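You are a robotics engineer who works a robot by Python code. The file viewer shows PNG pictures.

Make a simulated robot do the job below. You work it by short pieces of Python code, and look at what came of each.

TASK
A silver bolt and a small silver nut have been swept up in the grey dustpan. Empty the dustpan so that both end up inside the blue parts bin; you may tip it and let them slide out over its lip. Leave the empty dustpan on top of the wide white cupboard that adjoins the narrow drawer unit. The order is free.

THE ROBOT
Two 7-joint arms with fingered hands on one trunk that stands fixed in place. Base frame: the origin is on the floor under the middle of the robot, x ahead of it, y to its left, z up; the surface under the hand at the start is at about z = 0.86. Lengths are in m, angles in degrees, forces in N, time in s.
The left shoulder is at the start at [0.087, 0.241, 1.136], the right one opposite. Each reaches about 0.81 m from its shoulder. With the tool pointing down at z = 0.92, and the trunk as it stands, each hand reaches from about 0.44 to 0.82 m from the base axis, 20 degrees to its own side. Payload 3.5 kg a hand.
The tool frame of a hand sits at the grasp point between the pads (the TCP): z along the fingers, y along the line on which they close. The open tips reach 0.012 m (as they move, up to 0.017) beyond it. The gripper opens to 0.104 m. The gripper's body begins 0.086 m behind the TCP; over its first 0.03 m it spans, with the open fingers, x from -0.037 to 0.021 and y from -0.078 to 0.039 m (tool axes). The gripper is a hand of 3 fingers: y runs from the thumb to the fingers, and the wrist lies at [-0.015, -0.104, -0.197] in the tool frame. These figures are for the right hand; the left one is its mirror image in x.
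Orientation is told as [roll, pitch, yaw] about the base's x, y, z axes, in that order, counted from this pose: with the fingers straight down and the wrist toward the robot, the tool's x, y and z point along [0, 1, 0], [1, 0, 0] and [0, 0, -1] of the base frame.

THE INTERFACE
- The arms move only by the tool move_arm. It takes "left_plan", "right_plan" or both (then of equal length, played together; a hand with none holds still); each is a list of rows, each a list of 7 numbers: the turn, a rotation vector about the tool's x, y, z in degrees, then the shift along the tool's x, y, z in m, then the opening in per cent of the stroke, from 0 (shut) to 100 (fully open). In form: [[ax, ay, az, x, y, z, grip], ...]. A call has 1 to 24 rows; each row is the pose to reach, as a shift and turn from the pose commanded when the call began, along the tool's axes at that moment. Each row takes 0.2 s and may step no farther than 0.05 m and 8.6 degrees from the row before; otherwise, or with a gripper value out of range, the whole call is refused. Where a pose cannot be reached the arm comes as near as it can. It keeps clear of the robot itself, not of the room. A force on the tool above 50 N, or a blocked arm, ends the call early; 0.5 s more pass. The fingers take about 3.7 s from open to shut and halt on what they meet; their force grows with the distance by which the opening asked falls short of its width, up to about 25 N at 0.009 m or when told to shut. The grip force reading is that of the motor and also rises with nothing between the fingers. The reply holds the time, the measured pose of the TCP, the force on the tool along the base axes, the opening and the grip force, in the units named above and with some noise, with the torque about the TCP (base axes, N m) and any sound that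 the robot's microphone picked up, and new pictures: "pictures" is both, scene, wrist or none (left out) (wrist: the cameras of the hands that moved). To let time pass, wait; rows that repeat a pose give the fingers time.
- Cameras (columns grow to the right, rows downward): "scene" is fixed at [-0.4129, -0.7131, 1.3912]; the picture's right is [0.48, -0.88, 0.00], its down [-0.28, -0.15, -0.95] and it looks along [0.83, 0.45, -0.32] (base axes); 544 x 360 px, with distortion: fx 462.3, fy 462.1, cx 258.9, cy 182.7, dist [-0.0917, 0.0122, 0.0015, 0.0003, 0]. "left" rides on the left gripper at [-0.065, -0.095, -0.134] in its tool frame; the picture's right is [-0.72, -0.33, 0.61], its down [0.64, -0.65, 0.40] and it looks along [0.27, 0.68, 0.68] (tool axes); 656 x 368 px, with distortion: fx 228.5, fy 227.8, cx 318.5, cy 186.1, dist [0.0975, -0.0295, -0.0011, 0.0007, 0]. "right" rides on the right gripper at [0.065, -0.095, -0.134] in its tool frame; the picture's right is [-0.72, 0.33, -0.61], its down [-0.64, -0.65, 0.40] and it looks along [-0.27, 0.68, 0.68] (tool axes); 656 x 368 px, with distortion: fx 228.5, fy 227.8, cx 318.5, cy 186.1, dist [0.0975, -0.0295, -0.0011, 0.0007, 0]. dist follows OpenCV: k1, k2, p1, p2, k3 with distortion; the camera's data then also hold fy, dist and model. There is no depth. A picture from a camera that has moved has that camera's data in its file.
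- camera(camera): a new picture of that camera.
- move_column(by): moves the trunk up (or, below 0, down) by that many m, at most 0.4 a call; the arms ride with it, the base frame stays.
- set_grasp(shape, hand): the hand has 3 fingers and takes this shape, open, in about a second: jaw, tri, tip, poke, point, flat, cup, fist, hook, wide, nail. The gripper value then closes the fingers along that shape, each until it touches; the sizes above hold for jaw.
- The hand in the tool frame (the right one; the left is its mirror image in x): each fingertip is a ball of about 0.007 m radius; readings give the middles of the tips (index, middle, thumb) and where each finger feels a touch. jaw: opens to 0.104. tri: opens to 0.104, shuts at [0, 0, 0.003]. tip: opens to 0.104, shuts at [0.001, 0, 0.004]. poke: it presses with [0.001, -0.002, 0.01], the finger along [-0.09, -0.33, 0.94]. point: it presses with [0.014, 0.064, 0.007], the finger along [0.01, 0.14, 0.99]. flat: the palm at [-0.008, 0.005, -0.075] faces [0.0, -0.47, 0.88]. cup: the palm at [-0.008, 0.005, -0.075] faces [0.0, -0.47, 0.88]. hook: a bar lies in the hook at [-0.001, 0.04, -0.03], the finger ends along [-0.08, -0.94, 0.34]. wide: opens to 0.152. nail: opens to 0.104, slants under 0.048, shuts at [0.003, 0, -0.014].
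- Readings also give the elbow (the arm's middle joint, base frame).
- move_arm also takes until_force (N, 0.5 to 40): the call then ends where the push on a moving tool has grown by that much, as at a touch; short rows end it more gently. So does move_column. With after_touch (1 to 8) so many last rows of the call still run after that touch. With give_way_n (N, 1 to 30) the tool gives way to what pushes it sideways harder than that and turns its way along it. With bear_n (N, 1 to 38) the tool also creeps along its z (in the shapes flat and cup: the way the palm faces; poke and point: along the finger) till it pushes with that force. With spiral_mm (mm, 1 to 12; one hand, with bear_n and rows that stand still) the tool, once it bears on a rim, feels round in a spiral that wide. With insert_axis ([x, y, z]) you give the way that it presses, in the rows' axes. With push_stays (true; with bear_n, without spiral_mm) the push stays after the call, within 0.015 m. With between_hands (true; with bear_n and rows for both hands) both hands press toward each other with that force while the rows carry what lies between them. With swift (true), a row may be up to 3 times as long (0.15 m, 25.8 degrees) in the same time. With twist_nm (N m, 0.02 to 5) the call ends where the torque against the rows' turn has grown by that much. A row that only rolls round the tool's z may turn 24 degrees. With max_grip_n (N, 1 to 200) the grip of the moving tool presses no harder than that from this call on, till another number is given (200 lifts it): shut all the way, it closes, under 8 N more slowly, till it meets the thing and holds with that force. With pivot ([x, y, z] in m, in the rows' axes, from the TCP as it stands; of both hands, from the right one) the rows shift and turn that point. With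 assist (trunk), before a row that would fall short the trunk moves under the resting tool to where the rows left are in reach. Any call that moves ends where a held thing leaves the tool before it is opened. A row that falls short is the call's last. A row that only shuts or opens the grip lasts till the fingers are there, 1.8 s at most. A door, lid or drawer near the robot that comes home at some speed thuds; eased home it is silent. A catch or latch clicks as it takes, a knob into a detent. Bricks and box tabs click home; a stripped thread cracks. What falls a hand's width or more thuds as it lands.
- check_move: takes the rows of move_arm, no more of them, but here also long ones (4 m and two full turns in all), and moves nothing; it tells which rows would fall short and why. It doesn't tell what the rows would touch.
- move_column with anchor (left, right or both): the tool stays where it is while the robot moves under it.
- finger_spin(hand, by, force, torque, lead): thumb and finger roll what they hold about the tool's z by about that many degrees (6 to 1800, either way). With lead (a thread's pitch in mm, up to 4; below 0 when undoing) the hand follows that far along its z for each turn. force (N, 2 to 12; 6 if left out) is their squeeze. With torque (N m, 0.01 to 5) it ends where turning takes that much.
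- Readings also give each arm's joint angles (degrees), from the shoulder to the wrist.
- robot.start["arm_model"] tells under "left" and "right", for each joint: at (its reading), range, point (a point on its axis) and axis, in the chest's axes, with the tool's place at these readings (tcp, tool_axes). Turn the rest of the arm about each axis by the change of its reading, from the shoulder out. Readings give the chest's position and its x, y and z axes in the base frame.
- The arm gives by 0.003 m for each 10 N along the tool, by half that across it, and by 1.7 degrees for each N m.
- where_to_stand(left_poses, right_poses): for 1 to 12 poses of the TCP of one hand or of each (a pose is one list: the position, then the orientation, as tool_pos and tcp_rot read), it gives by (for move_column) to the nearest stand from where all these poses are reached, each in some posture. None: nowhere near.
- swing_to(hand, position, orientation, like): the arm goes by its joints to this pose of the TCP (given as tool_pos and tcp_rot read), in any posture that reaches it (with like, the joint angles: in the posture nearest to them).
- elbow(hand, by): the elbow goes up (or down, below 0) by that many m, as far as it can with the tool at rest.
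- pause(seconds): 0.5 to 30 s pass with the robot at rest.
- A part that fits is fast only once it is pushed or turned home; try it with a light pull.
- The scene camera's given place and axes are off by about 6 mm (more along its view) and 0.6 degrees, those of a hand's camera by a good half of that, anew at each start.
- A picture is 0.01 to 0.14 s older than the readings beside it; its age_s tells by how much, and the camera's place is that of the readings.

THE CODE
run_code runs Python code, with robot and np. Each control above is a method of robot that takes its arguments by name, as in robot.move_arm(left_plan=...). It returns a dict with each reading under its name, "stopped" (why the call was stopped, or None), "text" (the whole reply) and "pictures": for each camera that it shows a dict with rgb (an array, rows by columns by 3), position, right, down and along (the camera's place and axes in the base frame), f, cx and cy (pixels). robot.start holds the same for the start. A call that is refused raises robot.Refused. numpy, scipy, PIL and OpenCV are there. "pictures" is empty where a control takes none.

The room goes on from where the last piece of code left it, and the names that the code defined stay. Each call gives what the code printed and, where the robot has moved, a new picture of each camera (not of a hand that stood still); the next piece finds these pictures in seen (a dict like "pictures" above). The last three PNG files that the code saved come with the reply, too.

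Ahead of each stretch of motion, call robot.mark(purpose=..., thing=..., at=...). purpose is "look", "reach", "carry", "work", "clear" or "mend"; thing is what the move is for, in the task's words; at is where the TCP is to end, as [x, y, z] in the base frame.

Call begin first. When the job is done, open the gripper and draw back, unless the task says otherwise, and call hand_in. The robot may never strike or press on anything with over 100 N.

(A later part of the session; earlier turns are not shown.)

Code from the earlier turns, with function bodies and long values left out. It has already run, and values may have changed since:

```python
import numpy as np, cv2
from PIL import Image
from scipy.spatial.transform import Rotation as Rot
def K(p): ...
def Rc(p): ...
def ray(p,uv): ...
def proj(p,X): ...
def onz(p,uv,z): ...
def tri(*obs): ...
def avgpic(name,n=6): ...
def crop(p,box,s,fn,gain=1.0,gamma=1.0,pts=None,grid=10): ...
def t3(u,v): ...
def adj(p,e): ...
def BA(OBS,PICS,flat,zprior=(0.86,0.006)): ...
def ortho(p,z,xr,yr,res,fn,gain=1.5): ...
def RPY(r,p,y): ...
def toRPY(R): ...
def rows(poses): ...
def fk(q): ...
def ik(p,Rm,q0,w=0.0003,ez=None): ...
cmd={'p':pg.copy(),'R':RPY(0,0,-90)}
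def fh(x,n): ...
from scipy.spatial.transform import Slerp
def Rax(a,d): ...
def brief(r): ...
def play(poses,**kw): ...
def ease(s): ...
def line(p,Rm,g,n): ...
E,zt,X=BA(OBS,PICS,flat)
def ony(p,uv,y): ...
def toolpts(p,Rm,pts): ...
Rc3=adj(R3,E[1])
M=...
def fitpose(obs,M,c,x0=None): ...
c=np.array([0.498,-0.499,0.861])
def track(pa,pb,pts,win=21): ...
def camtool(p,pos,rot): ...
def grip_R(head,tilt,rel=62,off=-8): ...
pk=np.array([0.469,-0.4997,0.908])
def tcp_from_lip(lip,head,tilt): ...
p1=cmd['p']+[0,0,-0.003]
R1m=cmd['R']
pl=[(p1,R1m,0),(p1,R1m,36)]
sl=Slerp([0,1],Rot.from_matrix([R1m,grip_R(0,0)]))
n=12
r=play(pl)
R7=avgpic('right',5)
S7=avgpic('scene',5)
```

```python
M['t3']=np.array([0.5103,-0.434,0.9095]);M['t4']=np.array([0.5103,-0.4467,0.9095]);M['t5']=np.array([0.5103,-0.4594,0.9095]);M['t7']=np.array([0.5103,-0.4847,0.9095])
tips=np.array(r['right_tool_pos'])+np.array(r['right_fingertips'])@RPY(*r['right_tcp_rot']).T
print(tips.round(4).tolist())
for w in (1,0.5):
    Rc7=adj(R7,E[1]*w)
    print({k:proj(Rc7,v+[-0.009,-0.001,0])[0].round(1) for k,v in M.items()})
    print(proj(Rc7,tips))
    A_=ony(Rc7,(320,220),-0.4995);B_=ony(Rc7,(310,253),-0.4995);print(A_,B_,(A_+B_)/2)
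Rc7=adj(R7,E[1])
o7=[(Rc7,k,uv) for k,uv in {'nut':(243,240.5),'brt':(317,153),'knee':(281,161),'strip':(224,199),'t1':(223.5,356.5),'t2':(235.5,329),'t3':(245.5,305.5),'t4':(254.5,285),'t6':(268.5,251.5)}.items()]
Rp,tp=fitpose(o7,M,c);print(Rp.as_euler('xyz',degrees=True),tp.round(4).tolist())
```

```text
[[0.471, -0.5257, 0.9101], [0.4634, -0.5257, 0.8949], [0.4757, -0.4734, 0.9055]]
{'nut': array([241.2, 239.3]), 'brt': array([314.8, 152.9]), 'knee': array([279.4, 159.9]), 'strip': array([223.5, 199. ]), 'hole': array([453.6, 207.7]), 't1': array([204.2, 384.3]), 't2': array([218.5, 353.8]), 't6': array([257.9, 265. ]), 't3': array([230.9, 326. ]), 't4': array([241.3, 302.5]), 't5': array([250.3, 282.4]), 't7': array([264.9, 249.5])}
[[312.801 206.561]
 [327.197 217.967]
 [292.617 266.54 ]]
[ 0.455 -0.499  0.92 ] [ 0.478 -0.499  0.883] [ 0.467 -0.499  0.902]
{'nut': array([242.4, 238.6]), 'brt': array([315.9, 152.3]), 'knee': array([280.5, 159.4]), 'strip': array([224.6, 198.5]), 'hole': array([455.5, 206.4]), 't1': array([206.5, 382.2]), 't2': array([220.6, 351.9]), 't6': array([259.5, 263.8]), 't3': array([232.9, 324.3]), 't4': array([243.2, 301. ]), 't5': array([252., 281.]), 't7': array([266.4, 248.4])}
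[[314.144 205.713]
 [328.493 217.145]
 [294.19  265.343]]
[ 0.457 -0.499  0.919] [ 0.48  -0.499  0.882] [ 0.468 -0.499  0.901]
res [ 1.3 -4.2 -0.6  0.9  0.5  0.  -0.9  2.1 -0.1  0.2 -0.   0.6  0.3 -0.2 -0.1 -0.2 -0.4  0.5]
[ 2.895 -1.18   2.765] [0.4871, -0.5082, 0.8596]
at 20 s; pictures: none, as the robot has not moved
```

```python
d7={'nut':(243,240.5),'brt':(317,153),'knee':(281,161),'strip':(224,199),'t2':(224,356.5),'t3':(236,329),'t4':(246,305.5),'t5':(255,285),'t7':(269,251.5)}
Rp,tp=fitpose([(Rc7,k,uv) for k,uv in d7.items()],M,c);print(Rp.as_euler('xyz',degrees=True),tp.round(4).tolist())
for k,uv in d7.items(): print(k,(onz(Rc7,uv,M[k][2])-M[k]).round(4).tolist())
# handle centre from the two wrist views, in the pan frame of picture 3
def midplane(p,a,b):
    o,d1=ray(p,a);o,d2=ray(p,b);ax=np.array([1,0,-0.087])
    n1=np.cross(d1,ax);n2=np.cross(d2,ax);n=n1/np.linalg.norm(n1)+n2/np.linalg.norm(n2);return o,n/np.linalg.norm(n)
def zat(pl,x,y):
    o,n=pl;return o[2]-(n[0]*(x-o[0])+n[1]*(y-o[1]))/n[2]
print('R7',[round(zat(midplane(Rc7,(320,220),(310,253)),0.471,y),4) for y in (-0.498,-0.4995,-0.501)])
print('R3',[round(zat(midplane(Rc3,(310,215.5),(290,240.5)),0.481,y),4) for y in (-0.4975,-0.4993)])
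crop(R7,(265,180,365,290),9,'b.png',gain=2.5)
```

```text
res [ 0.  -0.3 -0.1  0.7  0.1 -0.5  0.2  0.1  0.2  0.6  0.1 -0.1  0.1 -0.3 -0.3 -0.3 -0.4 -0. ]
[-0.255 -0.512  0.13 ] [0.487, -0.4997, 0.8591]
nut [-0.0125, 0.0008, 0.0]
brt [-0.0121, 0.0005, 0.0]
knee [-0.0128, 0.0028, 0.0]
strip [-0.01, -0.0008, 0.0]
t2 [-0.0132, -0.0002, 0.0]
t3 [-0.0134, 0.0003, 0.0]
t4 [-0.0134, 0.0006, 0.0]
t5 [-0.0136, 0.0008, 0.0]
t7 [-0.0135, 0.001, 0.0]
R7 [np.float64(0.9046), np.float64(0.9029), np.float64(0.9012)]
R3 [np.float64(0.9056), np.float64(0.9029)]
at 20 s; pictures: b.png
```

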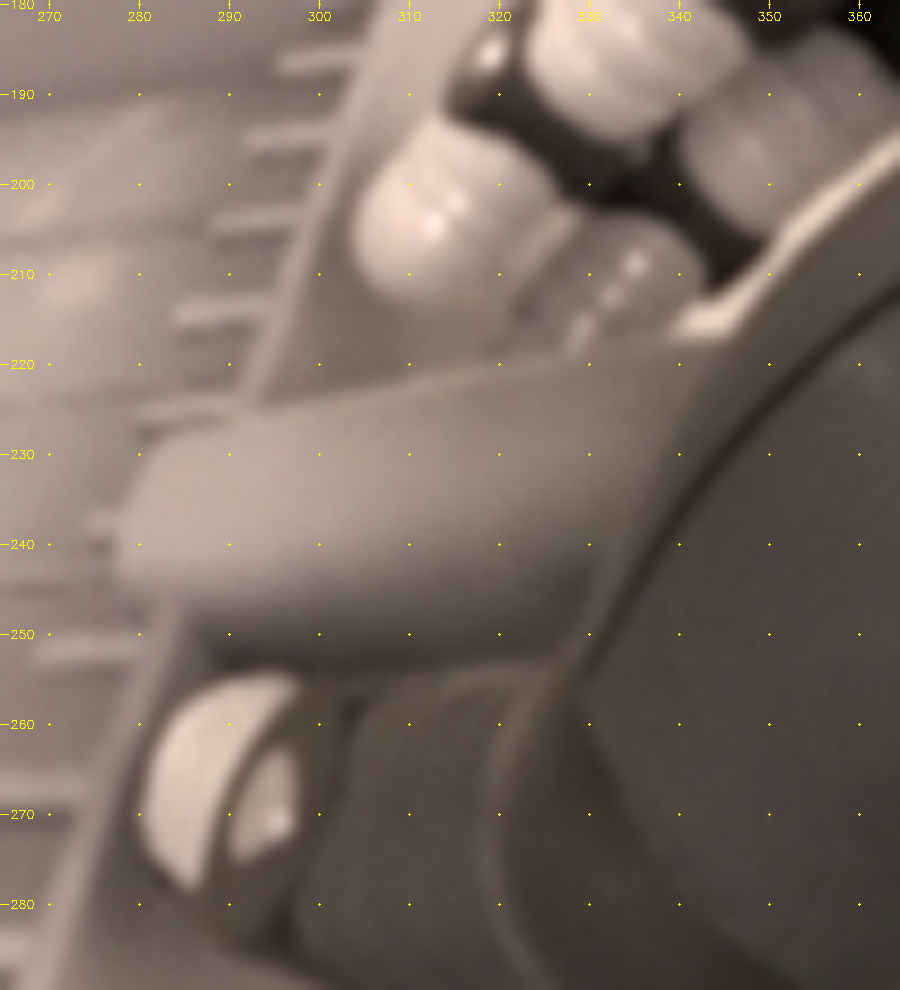

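```python
pk2=pk+[0.002,0,0];Rk=grip_R(0,0)
robot.mark(purpose='mend',thing='grey dustpan',at=pk2.tolist())
r=play([(pk+[0.001,0,0],Rk,28),(pk2,Rk,22),(pk2,Rk,0),(pk2,Rk,0)],max_grip_n=20)
R8=avgpic('right',5)
crop(R8,(265,180,365,290),9,'b.png',gain=2.5)
Rc8=adj(R8,E[1]);dd=track(R7,R8,list(d7.values()),15);print(dd)
d8={k:np.array(uv)+d for (k,uv),d in zip(d7.items(),dd)}
Rp,tp=fitpose([(Rc8,k,uv) for k,uv in d8.items()],M,c);print(Rp.as_euler('xyz',degrees=True),tp.round(4).tolist())
```

```text
stopped None
time: 21.8
right_tool_pos: [0.4711, -0.5011, 0.9082]
right_tcp_rot: [61.8, 0.0, -98.1]
right_force: [0.1, 0.4, 0.6]
right_mean force: [-0.22, 0.35, 0.0]
right_torque: [0.01, 0.01, 0.04]
right_gripper_width: 0.0213
right_grip_force: 19.9
right_shape: jaw
right_fingertips: [[0.0061, 0.0157, 0.0029], [-0.0114, 0.0184, 0.0033], [0.0002, -0.0154, 0.0022]]
right_touch: [[0.0045, 0.0115, 0.0029], [-0.0113, 0.0131, 0.0028], [0.0003, -0.0103, 0.0029]]
right_joint angles: [-10.1, 71.7, -3.7, 130.5, -7.8, -85.7, 167.8]
right_elbow: [0.0771, -0.5292, 1.0387]
right joints allow a turn about the tool's z of: [80.0, -350.0]
chest position: [0.0661, 0.0001, 1.141]
[[ 2.342 -1.559]
 [ 1.765 -1.447]
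 [ 1.598 -1.089]
 [ 1.135 -0.607]
 [ 6.774 -5.05 ]
 [ 6.159 -4.383]
 [ 5.247 -4.279]
 [ 4.174 -3.853]
 [-2.955 12.401]]
res [  0.6  -0.5  -2.8   3.7  -1.2   1.    1.7  -2.2   0.8  -0.6  -0.6   1.2  -1.1   2.9  -1.5   4.    4.1 -10.4]
[-3.019 -0.958 -0.924] [0.497, -0.5077, 0.8495]
at 22 s; pictures: scene, right, b.png
```

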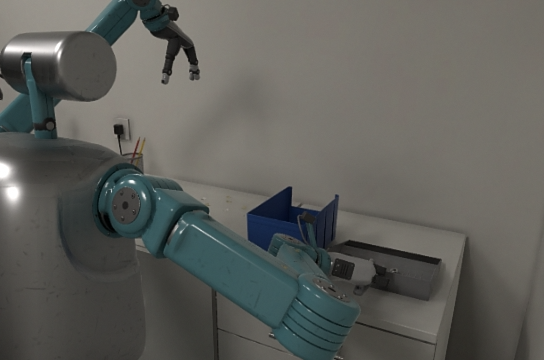

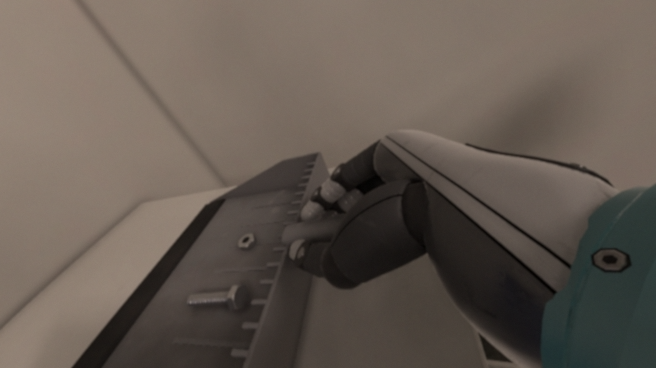

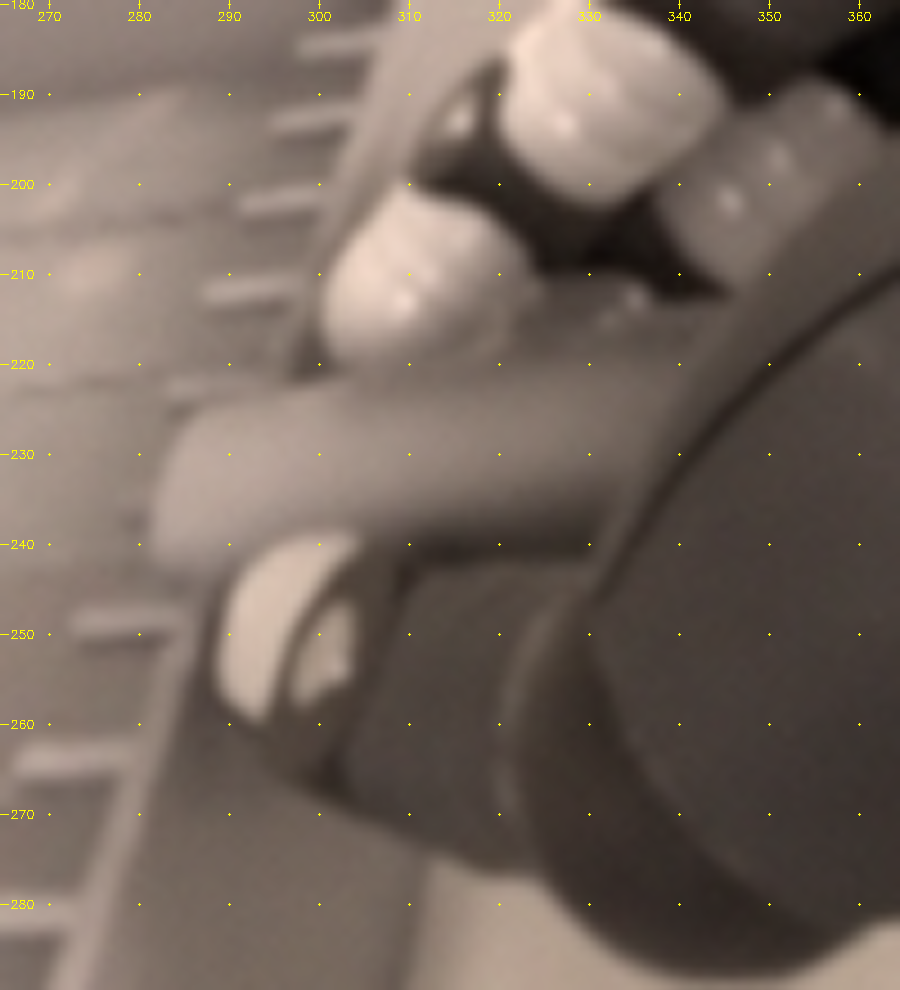

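```python
d8['t7']=np.array([273,248.5])
Rp,tp=fitpose([(Rc8,k,uv) for k,uv in d8.items()],M,c);print(Rp.as_euler('xyz',degrees=True),tp.round(4).tolist())
def intool(Rp,tp,r):
    Rm=RPY(*r['right_tcp_rot']);return Rm.T@Rp.as_matrix(),Rm.T@(tp-np.array(r['right_tool_pos']))
rel8=intool(Rp,tp,r)
robot.mark(purpose='carry',thing='grey dustpan',at=[0.5,-0.535,1.055])
r=play(line(pk2+[0,0,0.03],grip_R(0,-2),0,6))
R9=avgpic('right',5)
def overlay(a,b,fn): Image.fromarray(np.clip(np.dstack([a['rgb'][...,1],b['rgb'][...,1],b['rgb'][...,1]])*2,0,255).astype(np.uint8)[120:,50:450]).resize((1600,992),Image.BICUBIC).save(fn)
overlay(R8,R9,'a.png');crop(R9,(265,180,365,290),9,'b.png',gain=2.5)
```

```text
res [ 0.1 -0.3 -0.3  0.8  0.  -0.6  0.2  0.1  0.1  0.5 -0.1 -0.3  0.2 -0.1  0.3 -0.1 -0.4 -0.1]
[-0.263 -0.489  0.734] [0.4872, -0.5019, 0.8601]
stopped None
time: 23.3
right_tool_pos: [0.4707, -0.499, 0.9384]
right_tcp_rot: [63.7, 0.4, -98.0]
right_force: [0.2, 1.2, -2.6]
right_torque: [-0.01, 0.3, -0.01]
right_gripper_width: 0.0209
right_grip_force: 20.1
right_shape: jaw
right_fingertips: [[0.0061, 0.0157, 0.0029], [-0.0114, 0.0184, 0.0033], [-0.0009, -0.0144, 0.0028]]
right_touch: [[0.0049, 0.0116, 0.0031], [-0.0118, 0.0126, 0.0033], [0.0005, -0.0096, 0.0018]]
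right_joint angles: [-11.5, 62.1, 7.4, 133.7, -8.4, -85.4, 155.5]
right_elbow: [0.0622, -0.5073, 0.9988]
right joints allow a turn about the tool's z of: [70.0, -140.0]
chest position: [0.0662, -0.0, 1.141]
at 23 s; pictures: scene, right, a.png, b.png
```

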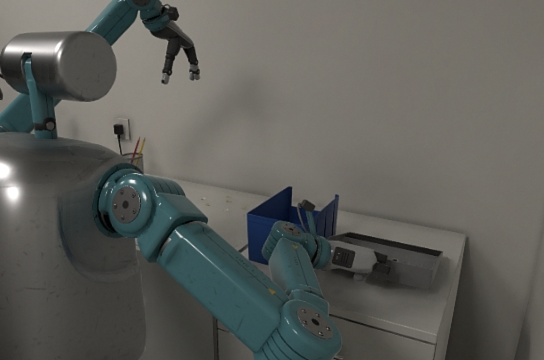

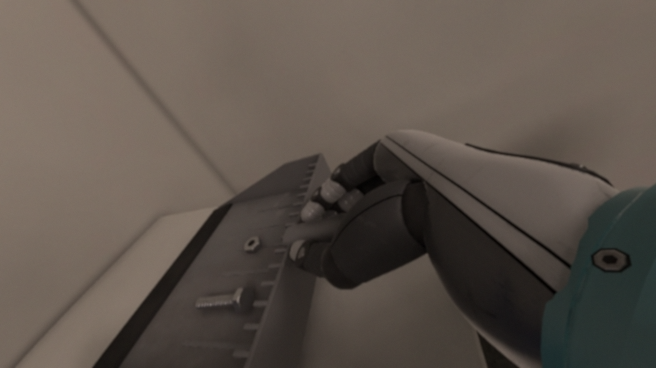

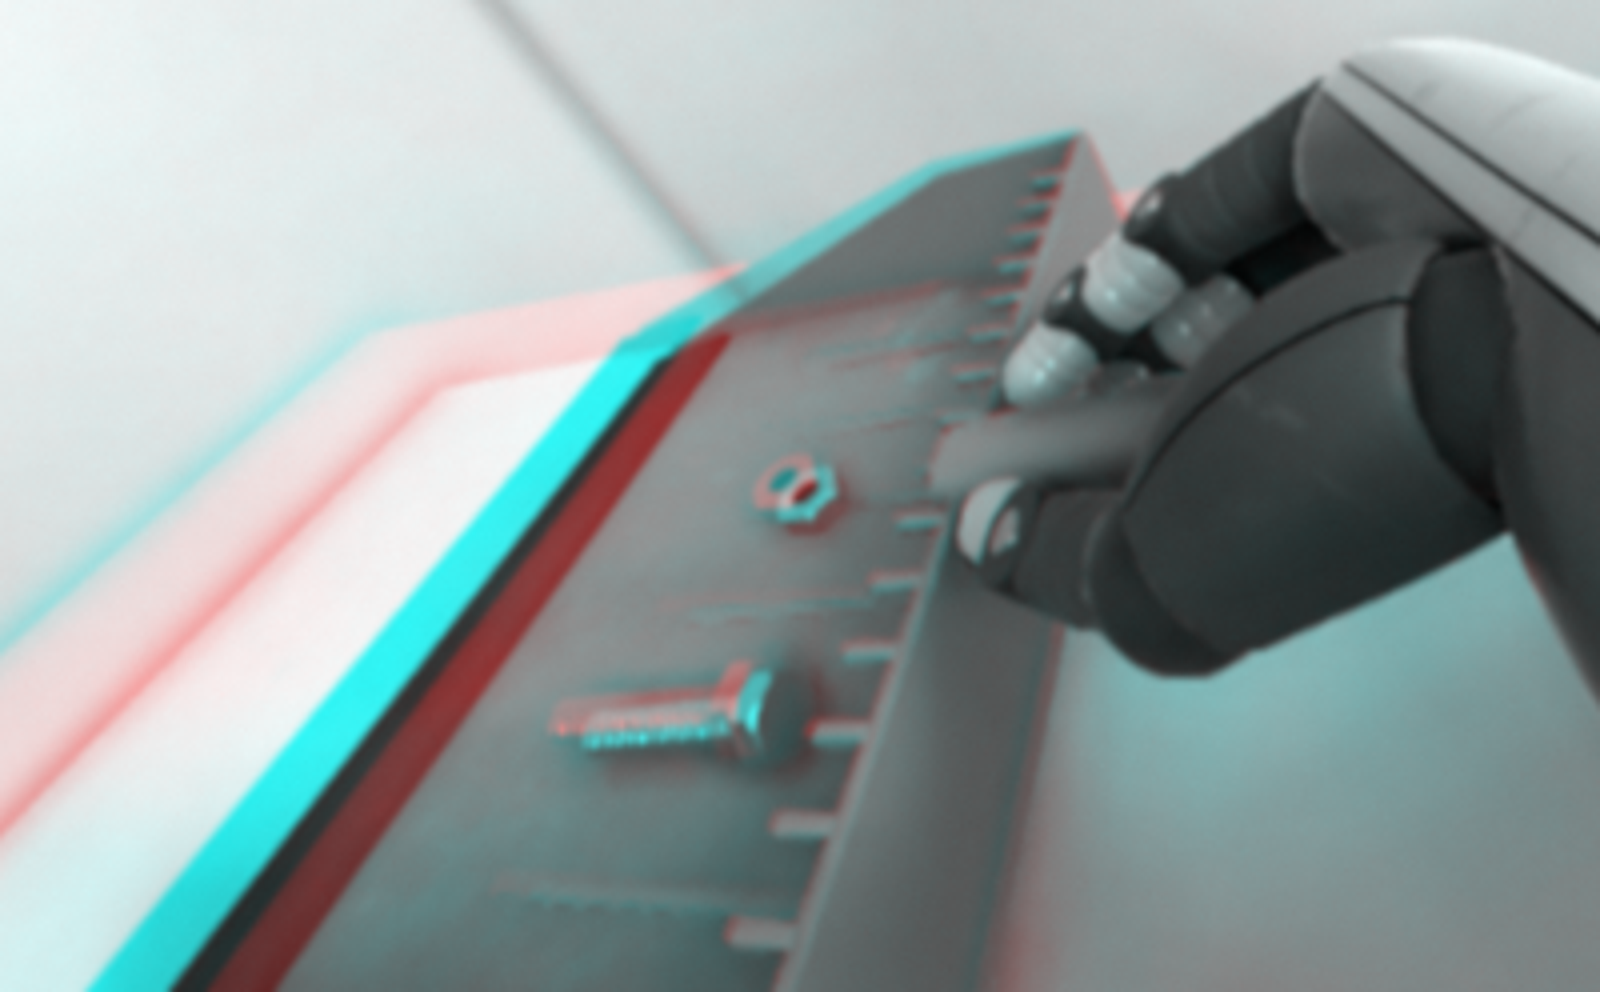

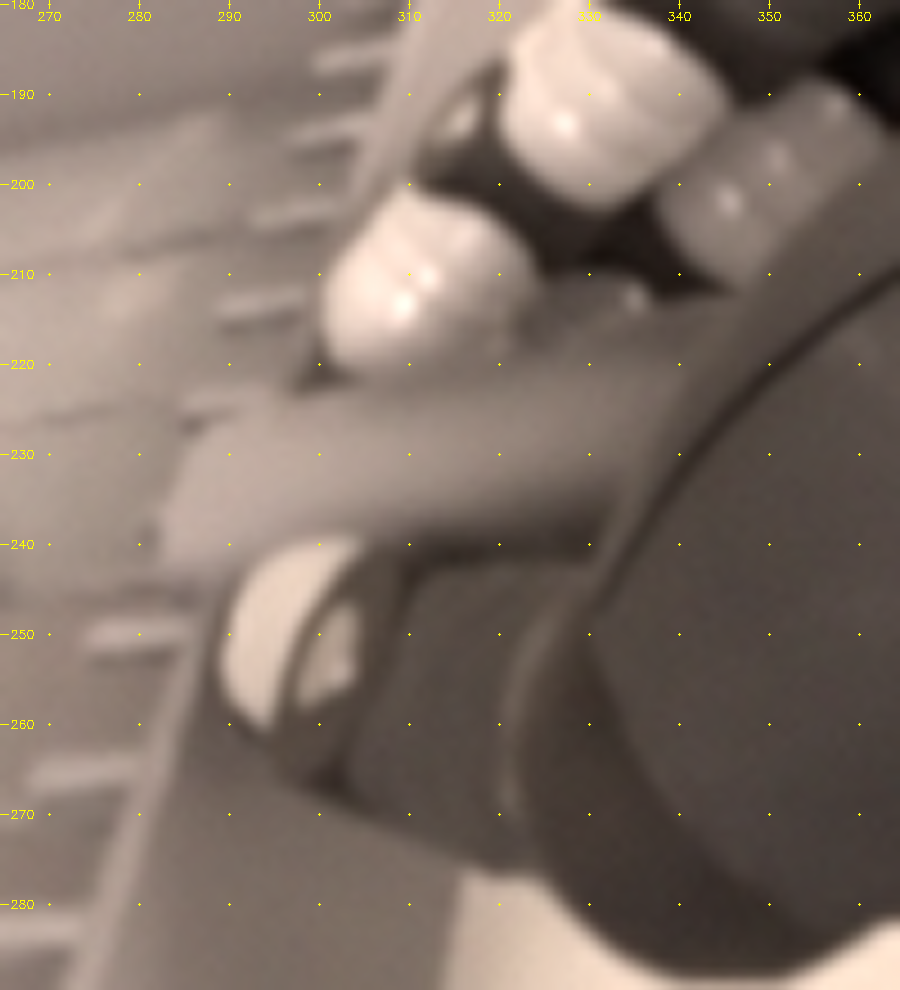

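```python
def trackg(pa,pb,d,guess=None,win=13):
    a=np.clip(pa['rgb'].mean(2)*2,0,255).astype(np.uint8);b=np.clip(pb['rgb'].mean(2)*2,0,255).astype(np.uint8)
    p0=np.array(list(d.values()),np.float32)[:,None];g=p0.copy() if guess is None else np.array([guess[k] for k in d],np.float32)[:,None]
    hp=lambda x:np.clip(128+3*(x.astype(np.float32)-cv2.GaussianBlur(x.astype(np.float32),(0,0),3)),0,255).astype(np.uint8)
    p1,st,er=cv2.calcOpticalFlowPyrLK(hp(a),hp(b),p0,g,winSize=(win,win),maxLevel=0,flags=cv2.OPTFLOW_USE_INITIAL_FLOW)
    return dict(zip(d,p1[:,0]))
gs={k:np.array(v)+[1.5,1.3] for k,v in d8.items()};gs['nut']=d8['nut']+[5.5,3.5];gs['knee']=d8['knee']+[3,3];gs['strip']=np.array([232.5,204])
d9=trackg(R8,R9,d8,gs);print(d9)
Rc9=adj(R9,E[1]);Rp,tp=fitpose([(Rc9,k,uv) for k,uv in d9.items()],M,c);print(Rp.as_euler('xyz',degrees=True),tp.round(4).tolist())
rel9=intool(Rp,tp,r)
gp=np.array([-0.014,0,0.043]);print('grip point in tool',rel8[0]@gp+rel8[1],rel9[0]@gp+rel9[1]);print('handle end',rel9[0]@np.array([-0.126,0,0.052])+rel9[1])
# remove the fit's bias seen on the flat pan
bias=Rot.from_euler('xyz',[-0.26,-0.5,0],degrees=True).as_matrix()
REL=(rel9[0]@bias.T,rel9[1]+rel9[0]@[0,0,0.001])
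LIP=np.array([0.216,0,0])
def tool_for(pt_world,pt_pan,head,tilt,roll=0):
    Rw=Rax('z',head)@Rax('y',tilt)@Rax('x',roll);Rt=Rw@REL[0].T
    return np.array(pt_world)-Rt@(REL[0]@np.array(pt_pan)+REL[1]),Rt
def pan_at(p,Rt,pts): return np.array(p)+(np.array(pts)@REL[0].T+REL[1])@Rt.T
CORN=np.array([[0.216,0.12,0],[0.216,-0.12,0],[0,0.12,0],[0,-0.12,0],[-0.126,0,0.045]])
print(pan_at(cmd['p'],cmd['R'],CORN))
for H in (70,80,88):
    path=[([0.471,-0.51,1.04],tool_for([0,0,0],LIP,5,-3)[1],0),([0.48,-0.53,1.06],tool_for([0,0,0],LIP,35,-3)[1],0)]
    for t in (0,20,35,42,20): path.append((*tool_for([0.565,-0.305,1.0],LIP,H,t),0))
    print(np.array([q[0] for q in path]))
    path+=[(*tool_for([0.54,-0.3,1.02],[0,0,0],72,0),0),(*tool_for([0.53,-0.07,1.01],[0,0,0],64,0),0),(*tool_for([0.495,-0.07,0.861],[0,0,0],63,0),0)]
    print(robot.check_move(right_plan=rows(path))['text'])
```

```text
Traceback (most recent call last):
  File "code29", line 9, in <module>
    d9=trackg(R8,R9,d8,gs);print(d9)
  File "code29", line 6, in trackg
    p1,st,er=cv2.calcOpticalFlowPyrLK(hp(a),hp(b),p0,g,winSize=(win,win),maxLevel=0,flags=cv2.OPTFLOW_USE_INITIAL_FLOW)
             ~~~~~~~~~~~~~~~~~~~~~~~~^^^^^^^^^^^^^^^^^^^^^^^^^^^^^^^^^^^^^^^^^^^^^^^^^^^^^^^^^^^^^^^^^^^^^^^^^^^^^^^^^^
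cv2.error: OpenCV(4.12.0) :-1: error: (-5:Bad argument) in function 'calcOpticalFlowPyrLK'
> Overload resolution failed:
>  - Layout of the output array nextPts is incompatible with cv::Mat
>  - Expected Ptr<cv::UMat> for argument 'nextPts'
at 23 s; pictures: none, as the robot has not moved
```

```python
def trackg(pa,pb,d,guess=None,win=13):
    a=np.clip(pa['rgb'].mean(2)*2,0,255).astype(np.uint8);b=np.clip(pb['rgb'].mean(2)*2,0,255).astype(np.uint8)
    p0=np.array([[v] for v in d.values()],np.float32);g=p0.copy() if guess is None else np.array([[guess[k]] for k in d],np.float32)
    hp=lambda x:np.clip(128+3*(x.astype(np.float32)-cv2.GaussianBlur(x.astype(np.float32),(0,0),3)),0,255).astype(np.uint8)
    p1,st,er=cv2.calcOpticalFlowPyrLK(hp(a),hp(b),p0,g,winSize=(win,win),maxLevel=0,flags=cv2.OPTFLOW_USE_INITIAL_FLOW)
    return dict(zip(d,p1[:,0]))
d9=trackg(R8,R9,d8,gs);print(d9)
Rc9=adj(R9,E[1]);Rp,tp=fitpose([(Rc9,k,uv) for k,uv in d9.items()],M,c);print(Rp.as_euler('xyz',degrees=True),tp.round(4).tolist())
rel9=intool(Rp,tp,r)
gp=np.array([-0.014,0,0.043]);print('grip point in tool',rel8[0]@gp+rel8[1],rel9[0]@gp+rel9[1]);print('handle end',rel9[0]@np.array([-0.126,0,0.052])+rel9[1])
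bias=Rot.from_euler('xyz',[-0.26,-0.5,0],degrees=True).as_matrix()
REL=(rel9[0]@bias.T,rel9[1]+rel9[0]@[0,0,0.001])
LIP=np.array([0.216,0,0])
def tool_for(pt_world,pt_pan,head,tilt,roll=0):
    Rw=Rax('z',head)@Rax('y',tilt)@Rax('x',roll);Rt=Rw@REL[0].T
    return np.array(pt_world)-Rt@(REL[0]@np.array(pt_pan)+REL[1]),Rt
def pan_at(p,Rt,pts): return np.array(p)+(np.array(pts)@REL[0].T+REL[1])@Rt.T
CORN=np.array([[0.216,0.12,0],[0.216,-0.12,0],[0,0.12,0],[0,-0.12,0],[-0.126,0,0.045]])
print(pan_at(cmd['p'],cmd['R'],CORN))
for H in (70,80,88):
    path=[([0.471,-0.51,1.04],tool_for([0,0,0],LIP,5,-3)[1],0),([0.48,-0.53,1.06],tool_for([0,0,0],LIP,35,-3)[1],0)]
    for t in (0,20,35,42,20): path.append((*tool_for([0.565,-0.305,1.0],LIP,H,t),0))
    print(np.array([q[0] for q in path]))
    path+=[(*tool_for([0.54,-0.3,1.02],[0,0,0],72,0),0),(*tool_for([0.53,-0.07,1.01],[0,0,0],64,0),0),(*tool_for([0.495,-0.07,0.861],[0,0,0],63,0),0)]
    print(robot.check_move(right_plan=rows(path))['text'])
```

```text
{'nut': array([250.85 , 242.048], dtype=float32), 'brt': array([320.331, 152.815], dtype=float32), 'knee': array([285.763, 162.575], dtype=float32), 'strip': array([232.263, 203.305], dtype=float32), 't2': array([233.078, 352.692], dtype=float32), 't3': array([244.012, 325.631], dtype=float32), 't4': array([253.553, 302.823], dtype=float32), 't5': array([260.315, 283.143], dtype=float32), 't7': array([274.189, 250.285], dtype=float32)}
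res [ 0.2 -0.3 -0.3  0.8 -0.4 -0.4  0.3 -0.1 -0.2  0.3 -0.1  0.1 -0.4 -0.2  0.9 -0.4  0.  -0. ]
[0.122 1.039 0.313] [0.4858, -0.5011, 0.8895]
grip point in tool [-0.004  0.001  0.004] [-0.004  0.002  0.004]
handle end [-0.043  0.018 -0.1  ]
[[ 0.702 -0.381  0.886]
 [ 0.703 -0.621  0.885]
 [ 0.486 -0.382  0.891]
 [ 0.487 -0.622  0.89 ]
 [ 0.361 -0.503  0.938]]
[[ 0.471 -0.51   1.04 ]
 [ 0.48  -0.53   1.06 ]
 [ 0.483 -0.522  1.047]
 [ 0.494 -0.494  1.124]
 [ 0.507 -0.457  1.172]
 [ 0.514 -0.437  1.191]
 [ 0.494 -0.494  1.124]]
every row is in reach
right fingertips at the last pose, as now bent (base frame): [[0.501, -0.088, 0.913], [0.499, -0.095, 0.897], [0.474, -0.074, 0.907]]
[[ 0.471 -0.51   1.04 ]
 [ 0.48  -0.53   1.06 ]
 [ 0.522 -0.533  1.047]
 [ 0.527 -0.504  1.124]
 [ 0.534 -0.465  1.172]
 [ 0.538 -0.443  1.191]
 [ 0.527 -0.504  1.124]]
every row is in reach
right fingertips at the last pose, as now bent (base frame): [[0.501, -0.088, 0.913], [0.499, -0.095, 0.897], [0.474, -0.074, 0.907]]
[[ 0.471 -0.51   1.04 ]
 [ 0.48  -0.53   1.06 ]
 [ 0.554 -0.537  1.047]
 [ 0.555 -0.507  1.124]
 [ 0.557 -0.468  1.172]
 [ 0.558 -0.446  1.191]
 [ 0.555 -0.507  1.124]]
every row is in reach
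right fingertips at the last pose, as now bent (base frame): [[0.501, -0.088, 0.913], [0.499, -0.095, 0.897], [0.474, -0.074, 0.907]]
at 23 s; pictures: scene
```

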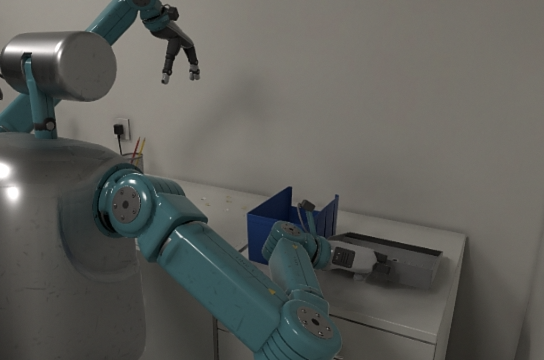

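```python
BINlo=np.array([0.461,-0.345,0.86]);BINhi=np.array([0.696,-0.193,0.987])
PANPTS=np.array([[u,v,0] for u in np.linspace(0,0.216,28) for v in np.linspace(-0.12,0.12,25)]+[[u,v,0.036-u*0.087] for u in np.linspace(-0.126,0,10) for v in (-0.011,0.011)])
def clear(P): return np.linalg.norm(np.maximum(np.maximum(BINlo-P,P-BINhi),0),axis=-1)
cl=lambda x:min(max(x,0),1)
pe,Re=tool_for([0.565,-0.308,1.015],LIP,80,-1)
pl=[];n=24
for i in range(1,n+1):
    sz=ease(cl(i/11));st=ease(cl((i-6)/18));sy=ease(cl(i/16))
    p=cmd['p']+(pe-cmd['p'])*[st,sy,sz]
    Rt=tool_for([0,0,0],LIP,0.3+79.7*st,1.3-3.3*ease(cl(i/5))+1*st)[1]
    pl.append((p,Rt,0))
print([round(float(clear(pan_at(p,Rt,PANPTS)).min()),3) for p,Rt,g in pl])
ck=robot.check_move(right_plan=rows(pl))['text'];print(ck)
if ck.startswith('every') and min(clear(pan_at(p,Rt,PANPTS)).min() for p,Rt,g in pl)>0.018:
    robot.mark(purpose='carry',thing='grey dustpan',at=pe.round(3).tolist())
    r=play(pl)
    R10=avgpic('right',5);L10=avgpic('left',3);S10=avgpic('scene',3)
    overlay(R9,R10,'a.png');crop(L10,(420,0,656,260),4,'b.png',gain=1.8,grid=20)
```

```text
[0.036, 0.037, 0.039, 0.041, 0.044, 0.048, 0.049, 0.047, 0.043, 0.039, 0.033, 0.031, 0.029, 0.029, 0.028, 0.028, 0.027, 0.027, 0.027, 0.027, 0.027, 0.027, 0.027, 0.027]
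every row is in reach
right fingertips at the last pose, as now bent (base frame): [[0.539, -0.537, 1.062], [0.538, -0.544, 1.047], [0.508, -0.531, 1.057]]
stopped None
time: 28.5
right_tool_pos: [0.5219, -0.5391, 1.0573]
right_tcp_rot: [66.4, 0.4, -18.3]
right_force: [0.9, 0.1, -2.6]
right_torque: [-0.28, 0.05, -0.02]
right_gripper_width: 0.0209
right_grip_force: 20.1
right_shape: jaw
right_fingertips: [[0.0061, 0.0157, 0.0029], [-0.0114, 0.0184, 0.0033], [0.0004, -0.0147, 0.0021]]
right_touch: [[0.005, 0.0118, 0.0035], [-0.0117, 0.0139, 0.0035], [-0.0005, -0.01, 0.0031]]
right_joint angles: [24.2, 82.1, -3.1, 64.5, 143.2, -61.8, 3.7]
right_elbow: [0.1261, -0.5385, 1.1023]
right joints allow a turn about the tool's z of: [90.0, -40.0]
chest position: [0.0664, -0.0001, 1.1408]
at 29 s; pictures: scene, right, a.png, b.png
```

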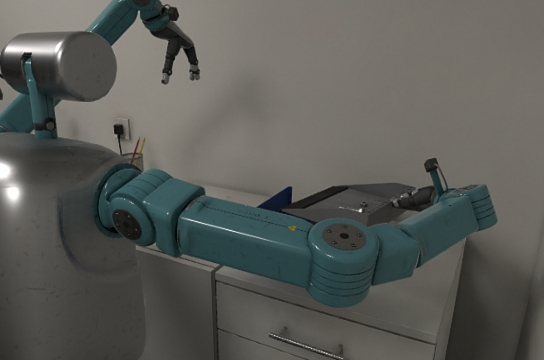

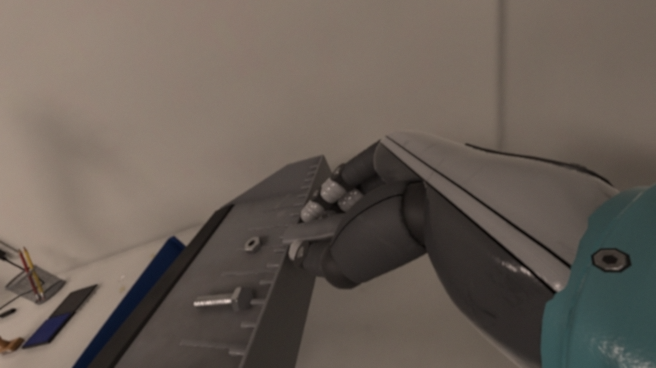

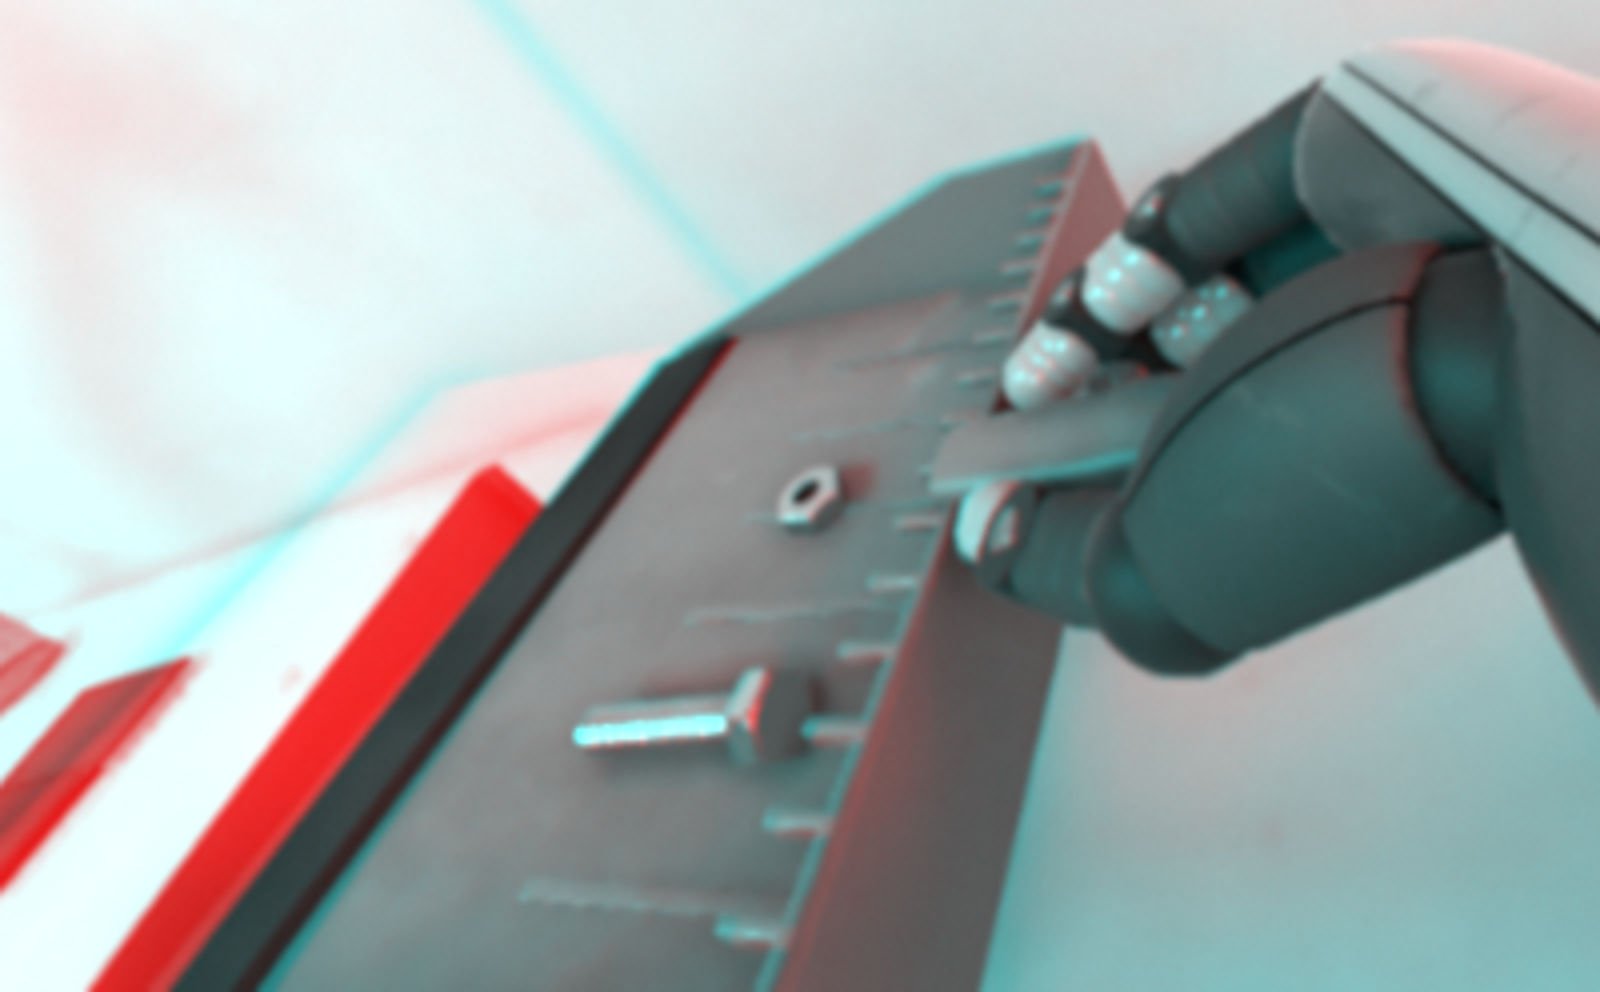

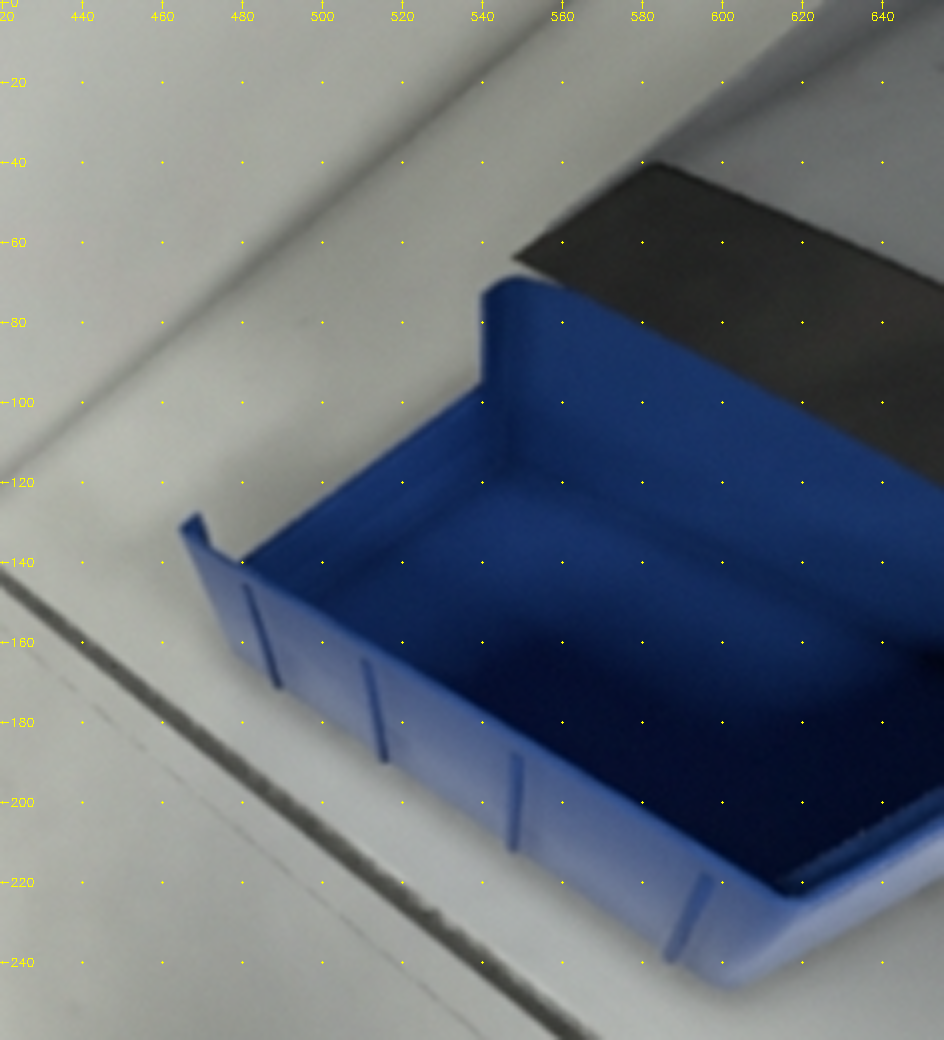

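```python
Cn=pan_at(r['right_tool_pos'],RPY(*r['right_tcp_rot']),CORN);print(Cn)
Lc=adj(L10,E[2]);Sc=adj(S10,E[0])
print(proj(Lc,Cn[1]),onz(Lc,(547.5,63.7),Cn[1,2]),proj(Sc,Cn[:4]))
d10=trackg(R9,R10,d9);Rc10=adj(R10,E[1]);Rp,tp=fitpose([(Rc10,k,uv) for k,uv in d10.items()],M,c,x0=np.r_[0,0,1.39,0.53,-0.52,1.01]);print(Rp.as_euler('xyz',degrees=True),tp,Rp.apply(CORN)+tp)
crop(S10,(260,160,460,250),7,'a.png',gain=2,pts=proj(Sc,Cn))
ortho(Rc10,0.861,(0.35,0.95),(-0.2,0.6),0.0008,'b.png',gain=1.8)
```

```text
[[ 0.447 -0.289  1.014]
 [ 0.683 -0.331  1.014]
 [ 0.409 -0.502  1.01 ]
 [ 0.645 -0.543  1.01 ]
 [ 0.505 -0.647  1.053]]
[[548.052  63.177]] [ 0.683 -0.33   1.014] [[278.597 211.265]
 [333.518 185.095]
 [366.938 239.499]
 [412.958 205.649]]
res [ 0.3 -0.1  1.4  0.9 -0.2 -0.   0.2 -0.1  0.2  0.9  0.5  0.   0.7 -0.1  2.1 -0.8 -5.3 -0.8]
[ 2.05  -2.295 79.394] [ 0.524 -0.521  1.013] [[ 0.445 -0.287  1.026]
 [ 0.681 -0.331  1.017]
 [ 0.406 -0.499  1.017]
 [ 0.642 -0.543  1.009]
 [ 0.502 -0.647  1.053]]
at 29 s; pictures: a.png, b.png
```

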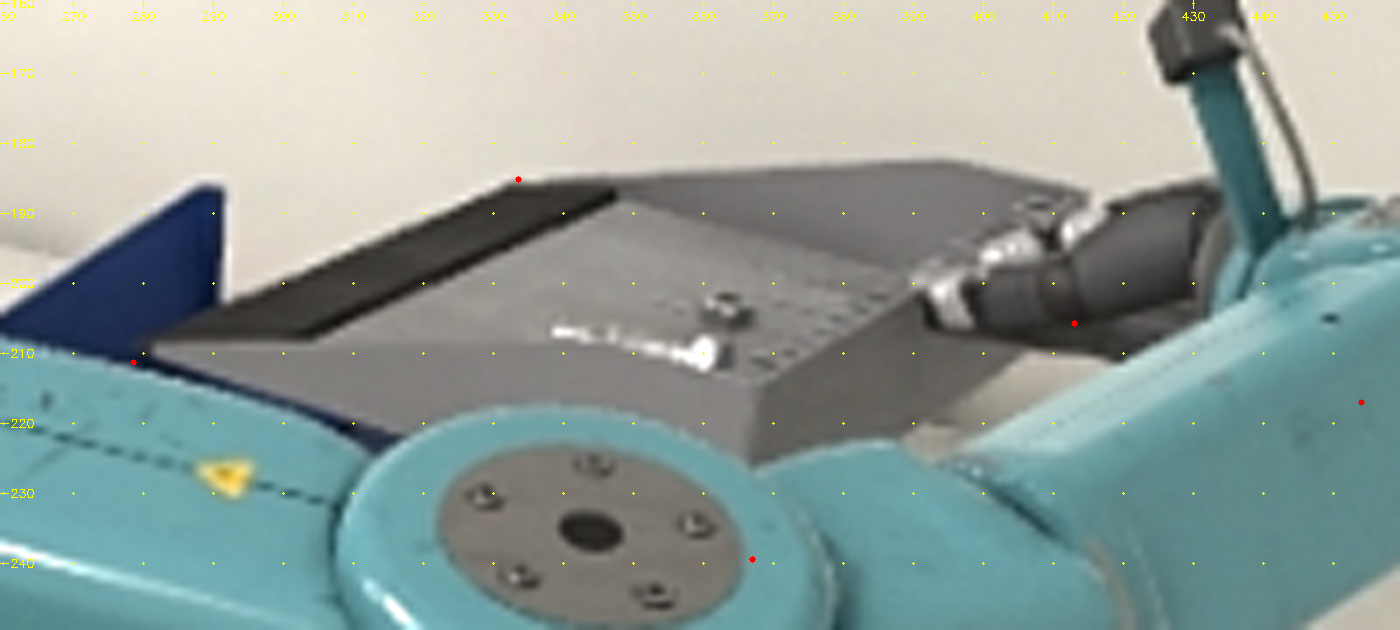

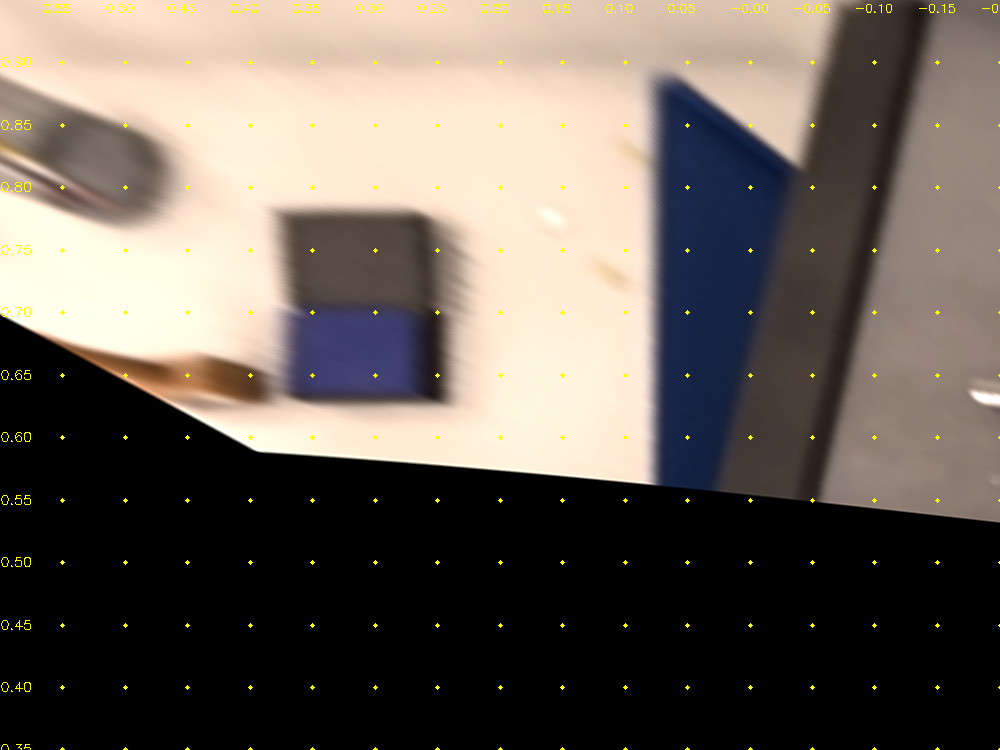

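```python
l0=np.array([0.565,-0.308,1.015]);l1=np.array([0.565,-0.297,0.999])
n=15
pl=[(*tool_for(l0+(l1-l0)*ease(cl(i/8)),LIP,80,-1+37*ease(i/n)),0) for i in range(1,n+1)]
pl+=[pl[-1]]
print([round(float(clear(pan_at(p,Rt,PANPTS)).min()),3) for p,Rt,g in pl])
ck=robot.check_move(right_plan=rows(pl))['text'];print(ck)
if ck.startswith('every'):
    robot.mark(purpose='work',thing='grey dustpan',at=pl[-1][0].round(3).tolist())
    r=play(pl)
    R11=avgpic('right',4);L11=avgpic('left',4);S11=avgpic('scene',3)
    crop(R11,(0,120,400,368),4,'a.png',gain=2,grid=20);crop(L11,(420,0,656,260),4,'b.png',gain=1.8,gamma=0.7,grid=20)
```

```text
[0.027, 0.026, 0.023, 0.02, 0.017, 0.014, 0.013, 0.012, 0.012, 0.012, 0.012, 0.012, 0.012, 0.012, 0.012, 0.012]
every row is in reach
right fingertips at the last pose, as now bent (base frame): [[0.552, -0.452, 1.176], [0.55, -0.467, 1.167], [0.521, -0.449, 1.171]]
stopped None
time: 32.1
right_tool_pos: [0.5352, -0.4542, 1.1721]
right_tcp_rot: [29.8, -4.8, -16.9]
right_force: [-0.2, 0.2, -3.1]
right_torque: [-0.13, 0.02, 0.01]
right_gripper_width: 0.021
right_grip_force: 20.0
right_shape: jaw
right_fingertips: [[0.0061, 0.0157, 0.0029], [-0.0111, 0.0169, 0.0025], [0.0016, -0.0152, 0.0023]]
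right_touch: [[0.0047, 0.0117, 0.0025], [-0.0105, 0.0124, 0.0027], [0.0009, -0.0094, 0.0027]]
right_joint angles: [80.0, 70.8, -21.0, 87.8, 82.8, -88.6, 35.4]
right_elbow: [0.1979, -0.5224, 1.122]
right joints allow a turn about the tool's z of: [110.0, -80.0]
chest position: [0.0663, -0.0, 1.1412]
heard: thud, thud
at 32 s; pictures: scene, right, a.png, b.png
```

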